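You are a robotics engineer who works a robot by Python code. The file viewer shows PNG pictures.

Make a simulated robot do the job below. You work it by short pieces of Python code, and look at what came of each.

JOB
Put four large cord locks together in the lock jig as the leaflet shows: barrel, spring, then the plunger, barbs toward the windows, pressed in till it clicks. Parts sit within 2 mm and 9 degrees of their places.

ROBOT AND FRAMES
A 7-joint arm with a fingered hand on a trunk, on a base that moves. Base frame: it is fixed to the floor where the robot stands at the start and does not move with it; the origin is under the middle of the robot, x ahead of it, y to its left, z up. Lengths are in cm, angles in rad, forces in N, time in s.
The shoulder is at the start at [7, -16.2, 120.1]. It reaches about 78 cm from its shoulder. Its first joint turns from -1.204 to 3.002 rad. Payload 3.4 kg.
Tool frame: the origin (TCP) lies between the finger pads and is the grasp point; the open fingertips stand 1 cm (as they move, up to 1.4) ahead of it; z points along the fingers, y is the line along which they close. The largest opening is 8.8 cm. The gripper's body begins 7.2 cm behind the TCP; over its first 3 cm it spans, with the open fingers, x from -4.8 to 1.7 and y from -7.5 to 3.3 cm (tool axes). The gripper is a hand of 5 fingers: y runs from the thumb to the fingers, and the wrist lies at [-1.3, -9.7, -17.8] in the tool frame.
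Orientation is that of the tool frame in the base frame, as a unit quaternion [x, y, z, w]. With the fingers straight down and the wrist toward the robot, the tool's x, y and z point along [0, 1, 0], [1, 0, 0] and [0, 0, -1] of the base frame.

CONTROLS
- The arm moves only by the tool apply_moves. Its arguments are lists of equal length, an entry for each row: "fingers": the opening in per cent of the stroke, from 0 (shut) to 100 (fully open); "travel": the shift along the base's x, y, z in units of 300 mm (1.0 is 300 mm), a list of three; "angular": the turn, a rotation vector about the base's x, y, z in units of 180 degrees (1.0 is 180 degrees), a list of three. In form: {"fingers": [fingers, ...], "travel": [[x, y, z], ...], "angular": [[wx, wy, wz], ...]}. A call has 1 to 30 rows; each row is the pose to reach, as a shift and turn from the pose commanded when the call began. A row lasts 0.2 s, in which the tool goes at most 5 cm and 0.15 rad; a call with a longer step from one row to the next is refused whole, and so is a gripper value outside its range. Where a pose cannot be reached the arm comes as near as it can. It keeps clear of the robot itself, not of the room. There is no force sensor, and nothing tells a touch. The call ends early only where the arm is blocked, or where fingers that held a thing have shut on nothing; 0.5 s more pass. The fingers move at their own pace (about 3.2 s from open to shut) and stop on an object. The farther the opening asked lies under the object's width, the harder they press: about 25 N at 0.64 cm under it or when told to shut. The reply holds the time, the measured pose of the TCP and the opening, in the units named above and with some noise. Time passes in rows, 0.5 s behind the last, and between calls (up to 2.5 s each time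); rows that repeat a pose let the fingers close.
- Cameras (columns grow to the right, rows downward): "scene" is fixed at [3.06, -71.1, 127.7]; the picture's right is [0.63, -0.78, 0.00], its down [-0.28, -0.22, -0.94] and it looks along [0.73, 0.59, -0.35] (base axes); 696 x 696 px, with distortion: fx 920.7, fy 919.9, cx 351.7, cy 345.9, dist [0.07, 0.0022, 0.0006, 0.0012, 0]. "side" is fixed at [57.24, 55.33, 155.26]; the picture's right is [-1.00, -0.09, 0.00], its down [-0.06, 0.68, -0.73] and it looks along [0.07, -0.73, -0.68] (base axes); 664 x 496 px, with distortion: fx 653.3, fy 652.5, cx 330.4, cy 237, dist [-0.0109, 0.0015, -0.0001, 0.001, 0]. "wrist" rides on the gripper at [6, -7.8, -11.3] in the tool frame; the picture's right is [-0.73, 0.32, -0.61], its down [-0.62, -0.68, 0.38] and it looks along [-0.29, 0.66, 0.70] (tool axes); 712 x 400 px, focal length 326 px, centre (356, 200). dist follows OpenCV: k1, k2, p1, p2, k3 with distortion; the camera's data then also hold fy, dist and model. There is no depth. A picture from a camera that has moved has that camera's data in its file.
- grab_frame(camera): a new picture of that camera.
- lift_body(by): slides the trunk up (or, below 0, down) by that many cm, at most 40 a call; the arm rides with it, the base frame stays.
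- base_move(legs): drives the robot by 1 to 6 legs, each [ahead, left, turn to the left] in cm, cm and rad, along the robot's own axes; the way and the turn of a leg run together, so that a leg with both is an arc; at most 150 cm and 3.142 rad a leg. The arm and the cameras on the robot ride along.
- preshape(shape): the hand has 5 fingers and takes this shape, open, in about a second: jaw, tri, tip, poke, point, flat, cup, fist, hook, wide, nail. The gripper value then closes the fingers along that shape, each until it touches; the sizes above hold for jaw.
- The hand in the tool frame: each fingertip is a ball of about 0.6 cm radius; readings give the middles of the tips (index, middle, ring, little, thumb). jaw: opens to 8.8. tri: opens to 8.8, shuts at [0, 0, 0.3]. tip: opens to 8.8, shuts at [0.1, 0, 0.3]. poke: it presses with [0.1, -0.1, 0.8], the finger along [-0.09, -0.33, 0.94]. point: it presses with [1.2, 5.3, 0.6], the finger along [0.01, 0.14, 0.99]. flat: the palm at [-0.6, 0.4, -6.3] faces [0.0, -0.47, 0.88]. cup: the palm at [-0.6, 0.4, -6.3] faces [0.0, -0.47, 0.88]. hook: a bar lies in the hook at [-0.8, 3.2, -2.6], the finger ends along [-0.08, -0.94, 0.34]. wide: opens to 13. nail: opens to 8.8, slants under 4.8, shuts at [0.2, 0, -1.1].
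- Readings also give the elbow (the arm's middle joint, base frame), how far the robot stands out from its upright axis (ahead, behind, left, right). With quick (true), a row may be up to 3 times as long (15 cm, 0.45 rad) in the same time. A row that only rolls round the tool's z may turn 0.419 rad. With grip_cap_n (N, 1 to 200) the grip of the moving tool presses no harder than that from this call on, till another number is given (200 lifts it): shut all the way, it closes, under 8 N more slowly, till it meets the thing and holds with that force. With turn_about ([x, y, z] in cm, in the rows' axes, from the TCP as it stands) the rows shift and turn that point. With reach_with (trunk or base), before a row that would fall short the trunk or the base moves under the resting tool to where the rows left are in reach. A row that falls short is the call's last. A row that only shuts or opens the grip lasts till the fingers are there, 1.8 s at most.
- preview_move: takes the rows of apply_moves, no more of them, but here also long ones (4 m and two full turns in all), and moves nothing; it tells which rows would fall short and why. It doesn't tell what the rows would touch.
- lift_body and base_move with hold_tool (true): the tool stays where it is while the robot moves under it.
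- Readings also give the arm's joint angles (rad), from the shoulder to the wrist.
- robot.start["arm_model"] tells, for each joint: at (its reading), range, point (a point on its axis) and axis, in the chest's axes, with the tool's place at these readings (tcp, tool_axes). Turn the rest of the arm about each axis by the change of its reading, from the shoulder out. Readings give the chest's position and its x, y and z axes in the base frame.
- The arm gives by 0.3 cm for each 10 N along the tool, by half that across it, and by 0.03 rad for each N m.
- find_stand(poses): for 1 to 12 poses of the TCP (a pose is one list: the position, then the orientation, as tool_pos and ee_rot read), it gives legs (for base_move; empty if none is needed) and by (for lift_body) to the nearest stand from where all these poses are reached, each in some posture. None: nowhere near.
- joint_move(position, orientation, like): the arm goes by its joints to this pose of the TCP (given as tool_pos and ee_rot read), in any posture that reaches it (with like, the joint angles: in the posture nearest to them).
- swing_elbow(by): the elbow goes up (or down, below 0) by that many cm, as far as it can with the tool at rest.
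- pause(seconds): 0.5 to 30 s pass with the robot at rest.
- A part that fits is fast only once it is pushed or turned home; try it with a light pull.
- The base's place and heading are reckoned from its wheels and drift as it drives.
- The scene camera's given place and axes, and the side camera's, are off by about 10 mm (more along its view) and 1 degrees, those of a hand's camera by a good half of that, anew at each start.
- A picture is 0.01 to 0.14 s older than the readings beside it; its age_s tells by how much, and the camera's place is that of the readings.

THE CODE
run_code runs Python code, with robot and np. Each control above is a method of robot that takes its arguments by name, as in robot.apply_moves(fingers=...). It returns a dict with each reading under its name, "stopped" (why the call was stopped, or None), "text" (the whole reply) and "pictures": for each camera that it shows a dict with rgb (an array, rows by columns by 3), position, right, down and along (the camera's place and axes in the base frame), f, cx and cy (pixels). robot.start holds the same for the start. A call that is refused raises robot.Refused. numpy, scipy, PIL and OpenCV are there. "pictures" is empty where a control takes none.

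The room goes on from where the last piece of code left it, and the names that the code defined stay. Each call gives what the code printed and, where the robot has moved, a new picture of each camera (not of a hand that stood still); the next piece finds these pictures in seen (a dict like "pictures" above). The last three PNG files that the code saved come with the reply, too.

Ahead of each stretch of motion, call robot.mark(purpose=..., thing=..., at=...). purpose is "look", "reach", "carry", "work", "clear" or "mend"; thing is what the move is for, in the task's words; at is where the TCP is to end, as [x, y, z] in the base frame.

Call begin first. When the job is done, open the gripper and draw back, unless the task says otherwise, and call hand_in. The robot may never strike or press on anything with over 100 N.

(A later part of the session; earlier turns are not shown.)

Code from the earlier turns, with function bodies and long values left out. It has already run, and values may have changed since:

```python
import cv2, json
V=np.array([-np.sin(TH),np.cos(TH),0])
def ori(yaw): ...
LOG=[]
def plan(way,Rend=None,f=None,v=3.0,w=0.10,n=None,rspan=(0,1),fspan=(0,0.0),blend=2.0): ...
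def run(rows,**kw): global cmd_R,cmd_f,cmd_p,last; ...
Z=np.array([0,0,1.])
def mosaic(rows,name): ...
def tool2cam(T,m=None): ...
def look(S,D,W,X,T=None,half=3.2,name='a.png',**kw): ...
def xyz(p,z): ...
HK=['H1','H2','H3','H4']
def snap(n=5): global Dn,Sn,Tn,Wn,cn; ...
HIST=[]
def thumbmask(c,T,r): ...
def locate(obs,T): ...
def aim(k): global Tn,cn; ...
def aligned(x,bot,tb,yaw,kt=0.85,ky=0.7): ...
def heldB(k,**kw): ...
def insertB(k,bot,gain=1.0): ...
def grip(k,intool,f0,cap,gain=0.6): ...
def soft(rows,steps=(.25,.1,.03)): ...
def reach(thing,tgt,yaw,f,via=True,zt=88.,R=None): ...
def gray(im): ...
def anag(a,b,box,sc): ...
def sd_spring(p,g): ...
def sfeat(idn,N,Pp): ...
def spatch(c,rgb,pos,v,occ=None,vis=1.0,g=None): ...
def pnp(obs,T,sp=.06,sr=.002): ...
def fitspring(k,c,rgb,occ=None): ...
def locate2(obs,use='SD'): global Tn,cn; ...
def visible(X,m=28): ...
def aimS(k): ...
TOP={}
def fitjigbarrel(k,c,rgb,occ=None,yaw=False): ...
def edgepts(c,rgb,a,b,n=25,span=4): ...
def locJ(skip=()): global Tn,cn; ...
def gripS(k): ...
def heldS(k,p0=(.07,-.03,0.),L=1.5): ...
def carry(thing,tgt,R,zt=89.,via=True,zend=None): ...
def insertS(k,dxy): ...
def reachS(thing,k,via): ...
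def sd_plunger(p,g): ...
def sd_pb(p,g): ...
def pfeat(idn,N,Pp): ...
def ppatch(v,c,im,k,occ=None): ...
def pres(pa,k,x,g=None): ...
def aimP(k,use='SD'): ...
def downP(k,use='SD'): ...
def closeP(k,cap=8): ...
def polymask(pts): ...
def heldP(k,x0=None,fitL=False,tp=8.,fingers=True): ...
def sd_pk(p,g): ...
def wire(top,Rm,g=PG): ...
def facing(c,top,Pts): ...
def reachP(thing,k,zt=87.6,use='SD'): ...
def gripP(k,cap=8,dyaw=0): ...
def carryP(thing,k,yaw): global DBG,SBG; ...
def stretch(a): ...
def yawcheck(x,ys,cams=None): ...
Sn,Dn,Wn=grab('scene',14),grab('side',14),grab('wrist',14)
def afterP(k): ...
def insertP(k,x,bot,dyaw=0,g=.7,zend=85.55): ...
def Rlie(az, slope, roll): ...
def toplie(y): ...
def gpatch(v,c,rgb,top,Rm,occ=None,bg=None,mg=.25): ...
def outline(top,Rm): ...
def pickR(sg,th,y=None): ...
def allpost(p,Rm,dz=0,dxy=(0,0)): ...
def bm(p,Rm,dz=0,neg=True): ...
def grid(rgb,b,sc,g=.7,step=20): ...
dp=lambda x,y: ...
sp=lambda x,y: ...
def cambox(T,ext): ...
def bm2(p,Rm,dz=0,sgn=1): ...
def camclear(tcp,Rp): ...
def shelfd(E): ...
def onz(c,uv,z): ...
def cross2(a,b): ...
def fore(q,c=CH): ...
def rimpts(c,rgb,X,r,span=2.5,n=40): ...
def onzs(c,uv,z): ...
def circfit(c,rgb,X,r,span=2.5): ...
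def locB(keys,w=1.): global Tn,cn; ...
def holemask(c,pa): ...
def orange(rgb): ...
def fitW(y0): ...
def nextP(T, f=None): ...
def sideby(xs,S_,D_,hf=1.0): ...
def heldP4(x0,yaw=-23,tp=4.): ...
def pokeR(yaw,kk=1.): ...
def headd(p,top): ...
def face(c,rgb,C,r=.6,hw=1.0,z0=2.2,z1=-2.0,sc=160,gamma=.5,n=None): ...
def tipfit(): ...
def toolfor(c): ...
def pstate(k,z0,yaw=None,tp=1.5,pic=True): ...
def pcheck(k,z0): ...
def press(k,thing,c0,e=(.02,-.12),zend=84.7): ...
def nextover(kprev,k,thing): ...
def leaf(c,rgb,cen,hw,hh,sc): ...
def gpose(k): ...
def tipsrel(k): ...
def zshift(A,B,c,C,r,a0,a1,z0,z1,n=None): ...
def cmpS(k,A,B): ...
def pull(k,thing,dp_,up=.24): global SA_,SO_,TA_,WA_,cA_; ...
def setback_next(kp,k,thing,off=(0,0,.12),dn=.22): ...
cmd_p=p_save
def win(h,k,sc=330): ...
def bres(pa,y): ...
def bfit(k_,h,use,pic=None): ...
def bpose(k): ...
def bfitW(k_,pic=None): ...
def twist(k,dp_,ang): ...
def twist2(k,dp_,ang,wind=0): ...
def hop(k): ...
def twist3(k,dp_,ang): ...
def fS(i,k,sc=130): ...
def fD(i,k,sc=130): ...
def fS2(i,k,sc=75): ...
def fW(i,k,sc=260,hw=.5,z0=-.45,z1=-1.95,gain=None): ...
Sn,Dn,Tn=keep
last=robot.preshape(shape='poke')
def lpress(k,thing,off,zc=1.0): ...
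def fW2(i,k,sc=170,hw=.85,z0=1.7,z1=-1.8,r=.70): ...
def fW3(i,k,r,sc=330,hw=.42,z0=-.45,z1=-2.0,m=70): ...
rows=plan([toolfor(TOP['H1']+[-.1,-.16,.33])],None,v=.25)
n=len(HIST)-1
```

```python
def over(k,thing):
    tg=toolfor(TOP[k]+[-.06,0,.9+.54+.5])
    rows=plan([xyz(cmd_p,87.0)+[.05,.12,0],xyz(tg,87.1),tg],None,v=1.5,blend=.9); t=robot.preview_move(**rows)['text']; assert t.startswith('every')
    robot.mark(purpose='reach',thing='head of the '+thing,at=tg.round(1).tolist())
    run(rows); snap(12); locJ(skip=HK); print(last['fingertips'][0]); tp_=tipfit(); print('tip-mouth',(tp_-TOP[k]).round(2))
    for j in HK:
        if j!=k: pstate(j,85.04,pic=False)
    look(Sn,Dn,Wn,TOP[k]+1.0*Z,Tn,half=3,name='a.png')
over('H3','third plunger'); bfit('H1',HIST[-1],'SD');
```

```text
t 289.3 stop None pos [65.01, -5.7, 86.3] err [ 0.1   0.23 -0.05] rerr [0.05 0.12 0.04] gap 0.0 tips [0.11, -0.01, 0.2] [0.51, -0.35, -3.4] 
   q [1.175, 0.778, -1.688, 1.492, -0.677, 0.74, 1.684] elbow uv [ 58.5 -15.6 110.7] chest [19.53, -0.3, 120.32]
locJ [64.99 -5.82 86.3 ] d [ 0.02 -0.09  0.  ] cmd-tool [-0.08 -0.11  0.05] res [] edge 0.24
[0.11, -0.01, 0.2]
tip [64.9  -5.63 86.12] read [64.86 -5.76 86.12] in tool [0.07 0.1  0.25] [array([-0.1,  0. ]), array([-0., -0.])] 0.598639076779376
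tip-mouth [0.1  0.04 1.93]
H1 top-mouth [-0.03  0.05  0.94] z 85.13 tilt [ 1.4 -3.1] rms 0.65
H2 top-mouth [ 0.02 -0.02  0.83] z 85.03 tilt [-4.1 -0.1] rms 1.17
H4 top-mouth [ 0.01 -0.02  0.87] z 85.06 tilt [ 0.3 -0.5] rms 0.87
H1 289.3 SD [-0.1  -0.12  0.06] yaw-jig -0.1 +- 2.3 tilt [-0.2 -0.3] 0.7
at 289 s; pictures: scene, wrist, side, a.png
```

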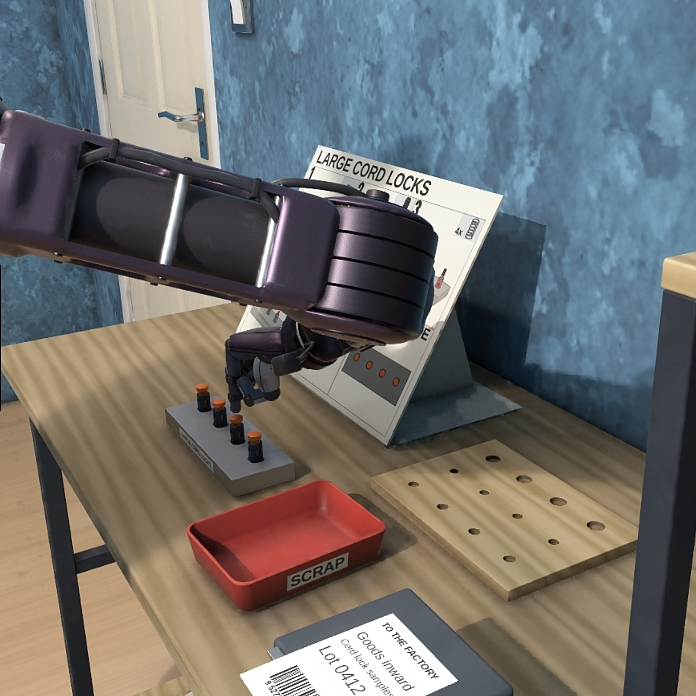

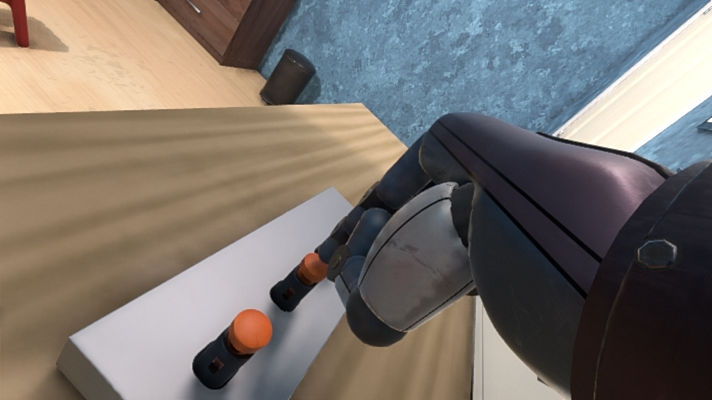

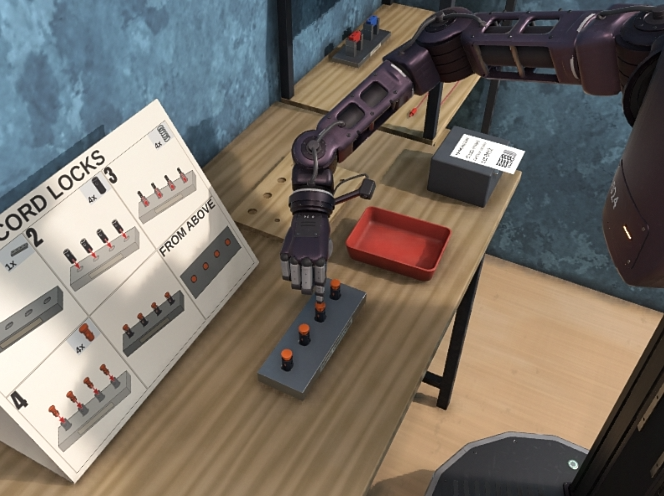

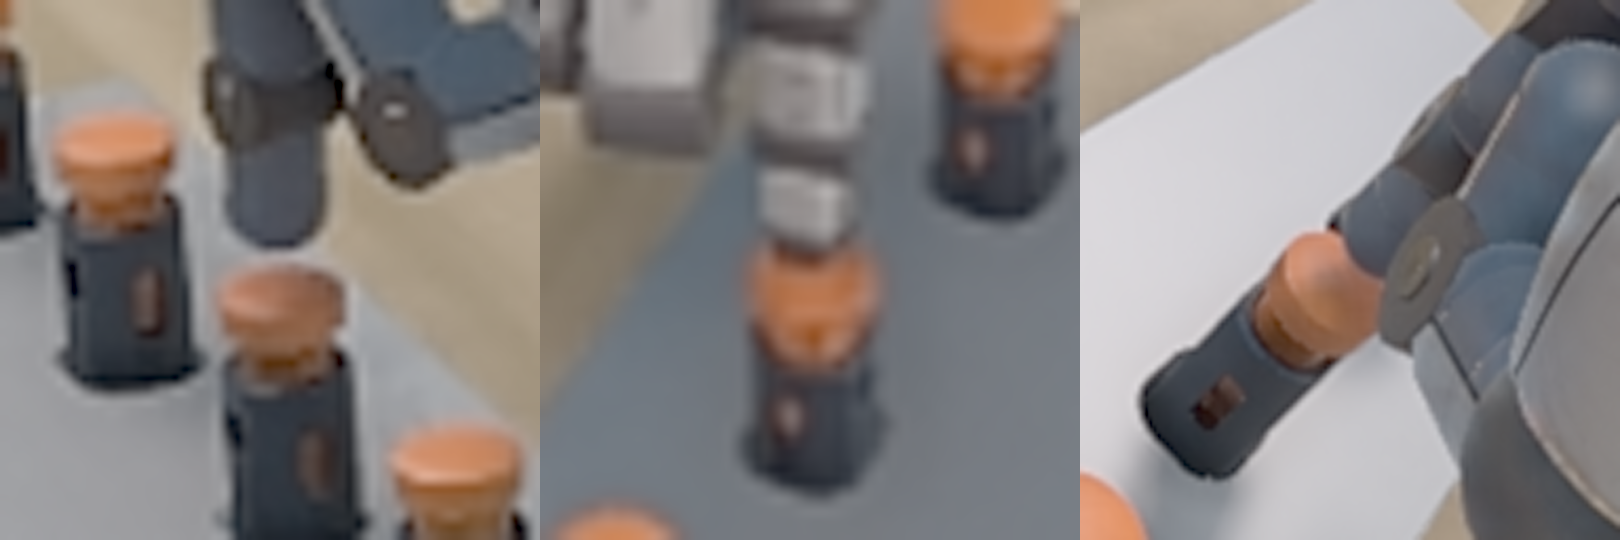

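```python
snap(24); locJ(skip=HK); n=len(HIST)-1
L=[(91,'H1'),(103,'H1'),(113,'H1'),(n-2,'H1'),(n-1,'H1'),(n,'H1'),(n,'H2')]
mosaic([[fS(*a,sc=120) for a in L]],'a.png')
mosaic([[fD(*a,sc=120) for a in L]],'b.png')
pstate('H1',85.1); bfit('H1',HIST[-1],'SD');bfit('H1',HIST[-1],'S');
```

```text
locJ [64.99 -5.82 86.3 ] d [ 0.02 -0.09  0.  ] cmd-tool [-0.08 -0.11  0.05] res [] edge 0.24
H1 top-mouth [-0.03  0.04  0.94] z 85.13 tilt [-0.1 -3.2] rms 0.63
H1 289.3 SD [-0.07 -0.08  0.04] yaw-jig 0.9 +- 2.3 tilt [-0.2 -0.5] 0.67
H1 289.3 S [-0.16 -0.18  0.1 ] yaw-jig 0.4 +- 2.3 tilt [-0.3 -0.3] 0.83
at 289 s; pictures: a.png, b.png, fit1.png
```

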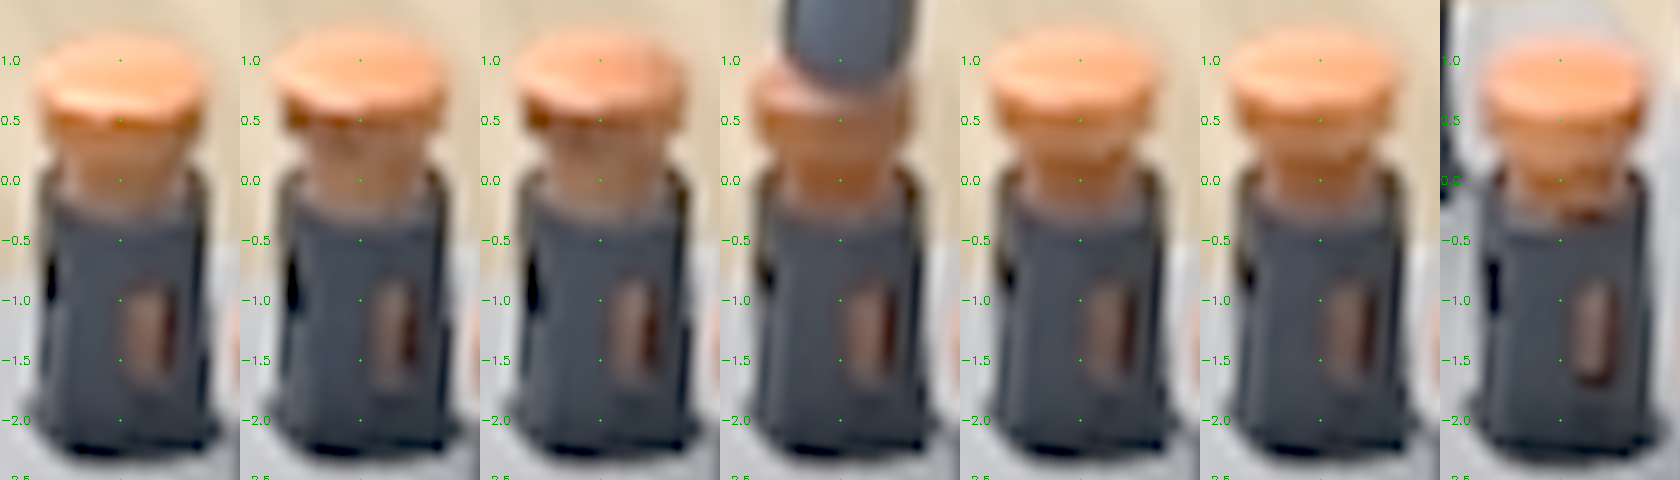

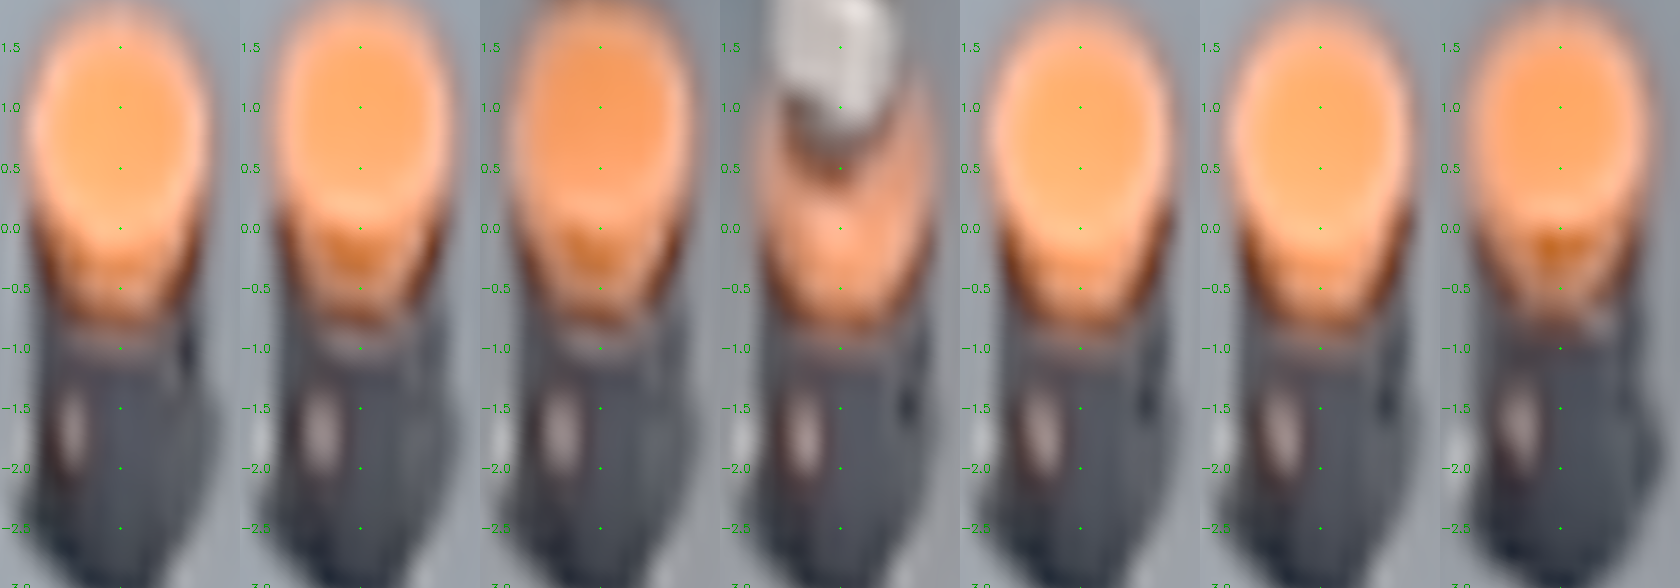

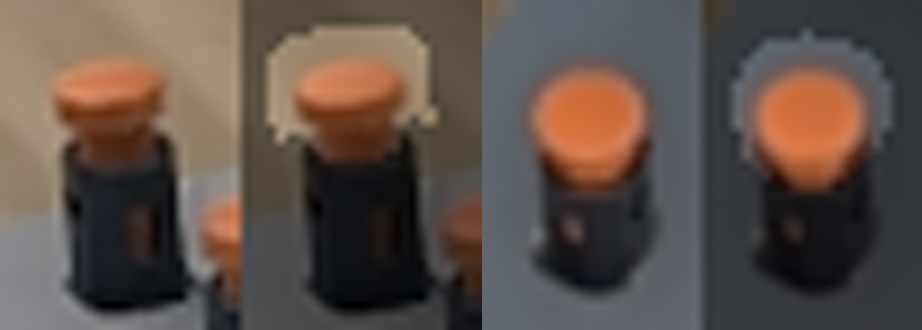

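```python
L1=[(89,'H4'),(90,'H4'),(91,'H4'),(92,'H3'),(93,'H3'),(94,'H3')]
L2=[(95,'H2'),(96,'H2'),(97,'H2'),(98,'H2'),(99,'H1'),(100,'H1'),(101,'H1'),(102,'H1')]
mosaic([[fS(*a,sc=105) for a in L1],[fS(*a,sc=105) for a in L2]],'a.png')
mosaic([[fW2(*a,sc=120,z0=2.0,z1=-2.0) for a in L1],[fW2(*a,sc=120,z0=2.0,z1=-2.0) for a in L2]],'b.png')
for c,R_,r in LOG:
    if 230<r['t']<257: print(r['t'],c.round(2),(np.array(r['tool_pos'])-c).round(2),r['finger_gap'])
```

```text
231.7 [ 63.04 -10.1   85.14] [-0.04  0.15  0.08] 2.2
233.5 [ 63.   -10.14  85.  ] [-0.14  0.05  0.07] 1.13
234.4 [ 63.   -10.11  85.2 ] [-0.1  -0.02 -0.08] 0.96
237.3 [64.8  -5.58 85.14] [-0.04 -0.03  0.01] 2.45
238.8 [64.75 -5.58 84.99] [0.08 0.07 0.09] 1.61
239.6 [64.75 -5.56 85.23] [-0.01  0.04  0.07] 1.6
242.6 [66.52 -1.18 85.12] [0.1  0.08 0.04] 2.61
244.3 [66.52 -1.26 84.94] [ 0.07 -0.01  0.18] 1.4
245.2 [66.52 -1.24 85.13] [ 0.03 -0.03 -0.03] 1.29
245.6 [66.52 -1.24 85.21] [ 0.04 -0.03 -0.09] 1.29
248.8 [68.29  3.26 85.1 ] [ 0.08 -0.02  0.12] 2.31
250.5 [68.21  3.28 84.97] [-0.03 -0.01  0.04] 1.34
251.2 [68.21  3.3  85.21] [-0.08 -0.07 -0.1 ] 1.1
252.0 [68.25  3.26 85.37] [-0.09 -0.04 -0.05] 1.09
256.1 [57. -6. 95.] [-0.04 -0.07  0.14] 4.62
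at 289 s; pictures: a.png, b.png
```

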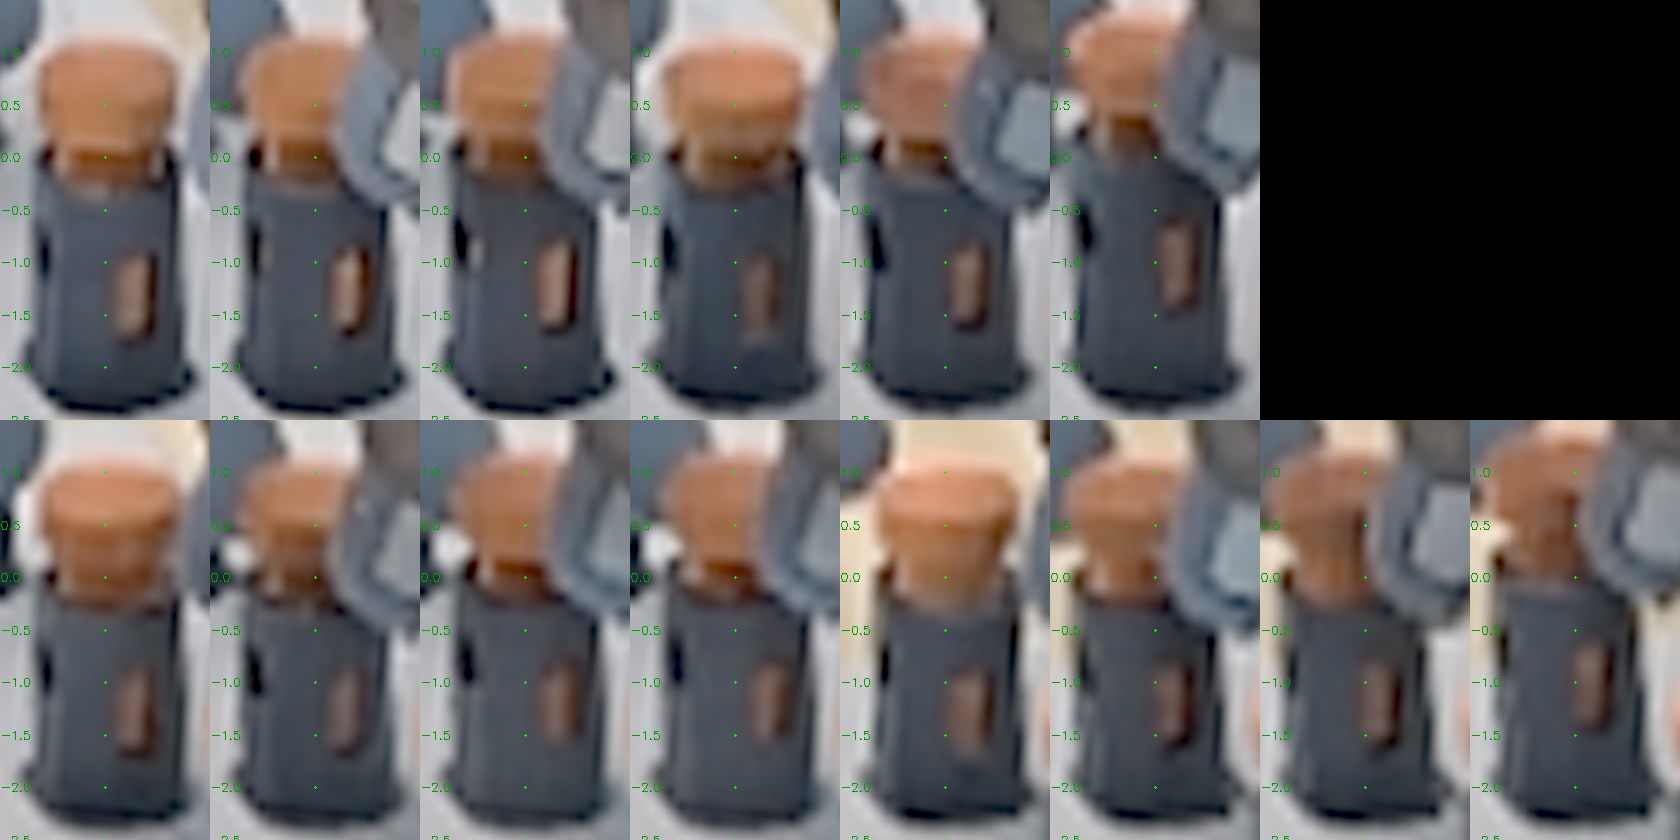

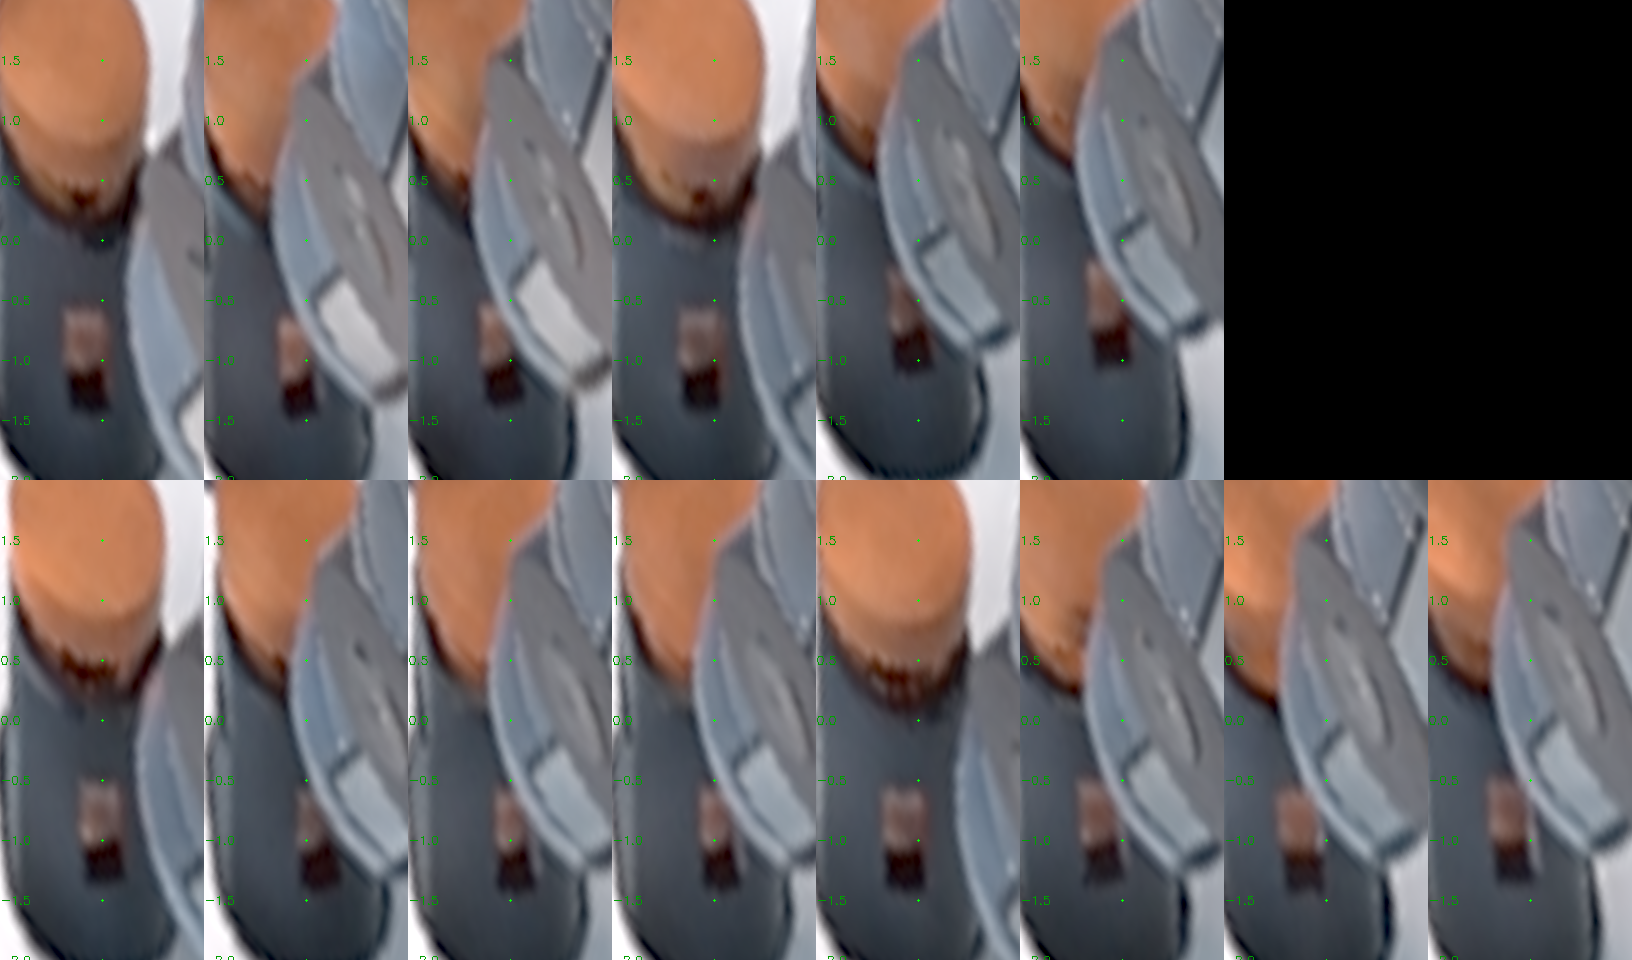

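```python
tg=np.array([57,-6,96.])
rows=plan([xyz(cmd_p,89.8),tg],ori(93),100,v=2.6,blend=2.5,rspan=(.25,1))
t=robot.preview_move(**rows)['text']; print(t[:30]); assert t.startswith('every')
robot.mark(purpose='clear',thing='the four finished cord locks',at=tg.tolist())
run(rows)
last=robot.preshape(shape='jaw'); cmd_f=100.; print(last['finger_gap'],last['tool_pos'])
snap(24); BALL=np.array([0,0,-30.])
for k in HK: pstate(k,85.06,pic=False)
for k in HK: bfit(k,HIST[-1],'SD')
n=len(HIST)-1
mosaic([[fS(n,k,sc=120) for k in HK],[fD(n,k,sc=120) for k in HK]],'a.png')
```

```text
every row is in reach
fingerti
t 292.0 stop None pos [57.14, -5.77, 95.94] err [ 0.14  0.23 -0.06] rerr [ 0.   -0.11 -0.14] gap 0.0 tips [0.11, -0.01, 0.2] [0.51, -0.35, -3.4] 
   q [1.796, 0.838, -2.101, 2.131, -1.264, 0.602, 2.545] elbow uv [ 59.4 -17.1 124.1] chest [19.51, -0.3, 120.32]
8.12 [57.14, -5.79, 95.93]
H1 top-mouth [-0.02  0.05  0.94] z 85.14 tilt [ 0.4 -3.1] rms 0.62
H2 top-mouth [ 0.03 -0.03  0.83] z 85.02 tilt [-3.1 -0.1] rms 1.12
H3 top-mouth [-0.02 -0.05  0.86] z 85.04 tilt [-2.8 -0.5] rms 0.85
H4 top-mouth [ 0.01 -0.03  0.87] z 85.06 tilt [-0.9 -1.4] rms 0.88
H1 292.9 SD [-0.08 -0.08  0.04] yaw-jig 0.4 +- 2.4 tilt [-0.1 -0.5] 0.66
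H2 292.9 SD [ 0.03 -0.01  0.01] yaw-jig 0.9 +- 2.2 tilt [-0.7 -0.8] 0.6
H3 292.9 SD [ 0.05  0.01 -0.  ] yaw-jig -1.2 +- 2.1 tilt [ 0.1 -0.5] 0.63
H4 292.9 SD [ 0.02 -0.02  0.01] yaw-jig -0.4 +- 1.8 tilt [ 0.1 -0.3] 0.7
at 293 s; pictures: scene, wrist, side, a.png
```

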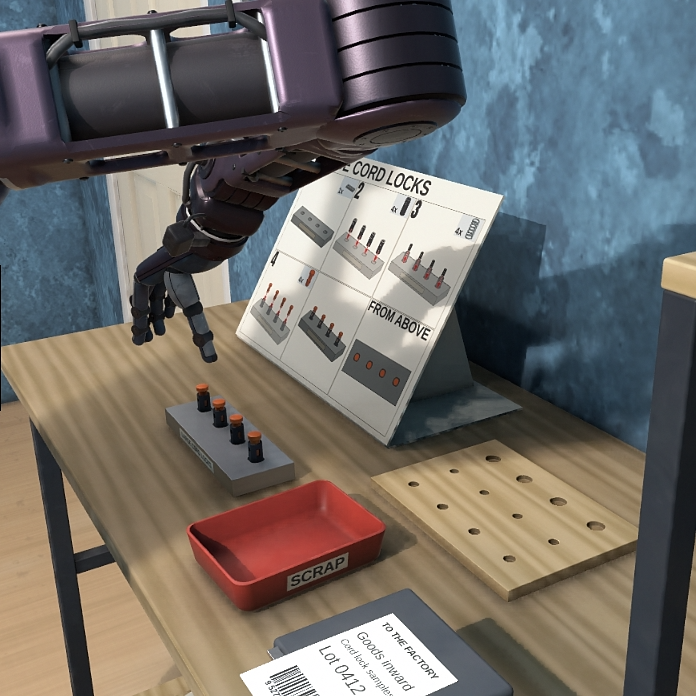

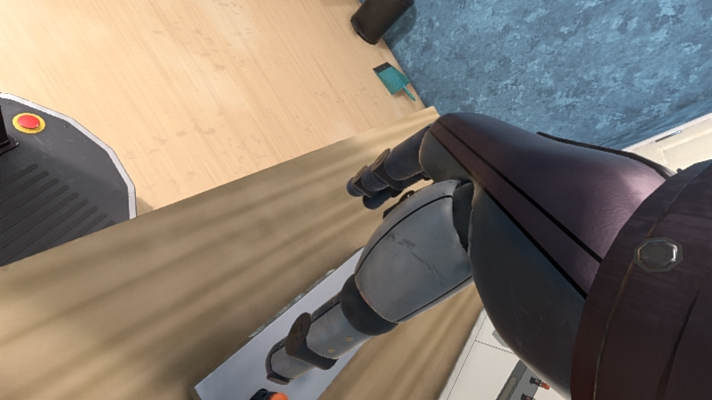

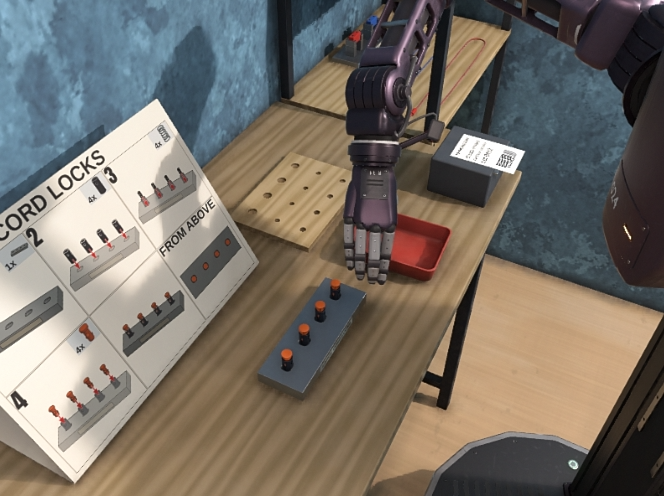

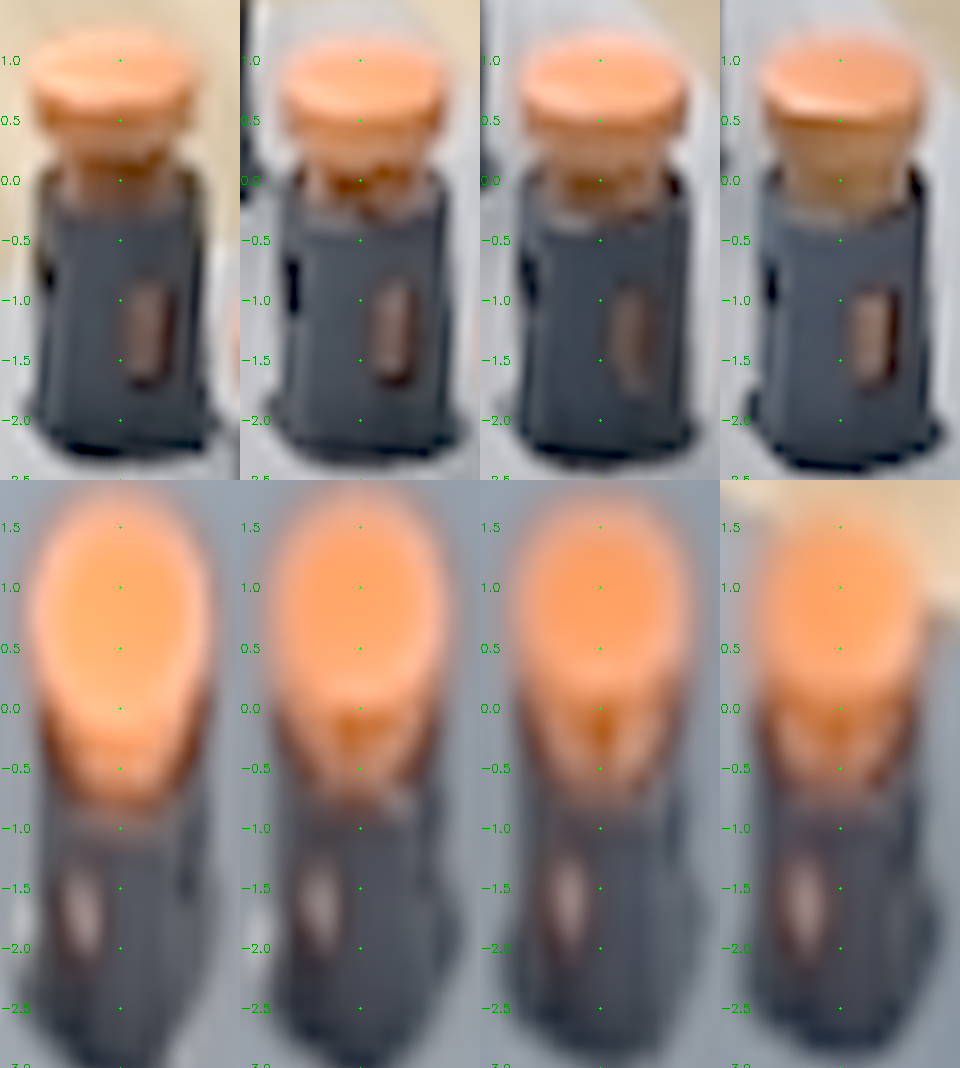

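Request:
hand_in()

```text
Handed in.
```

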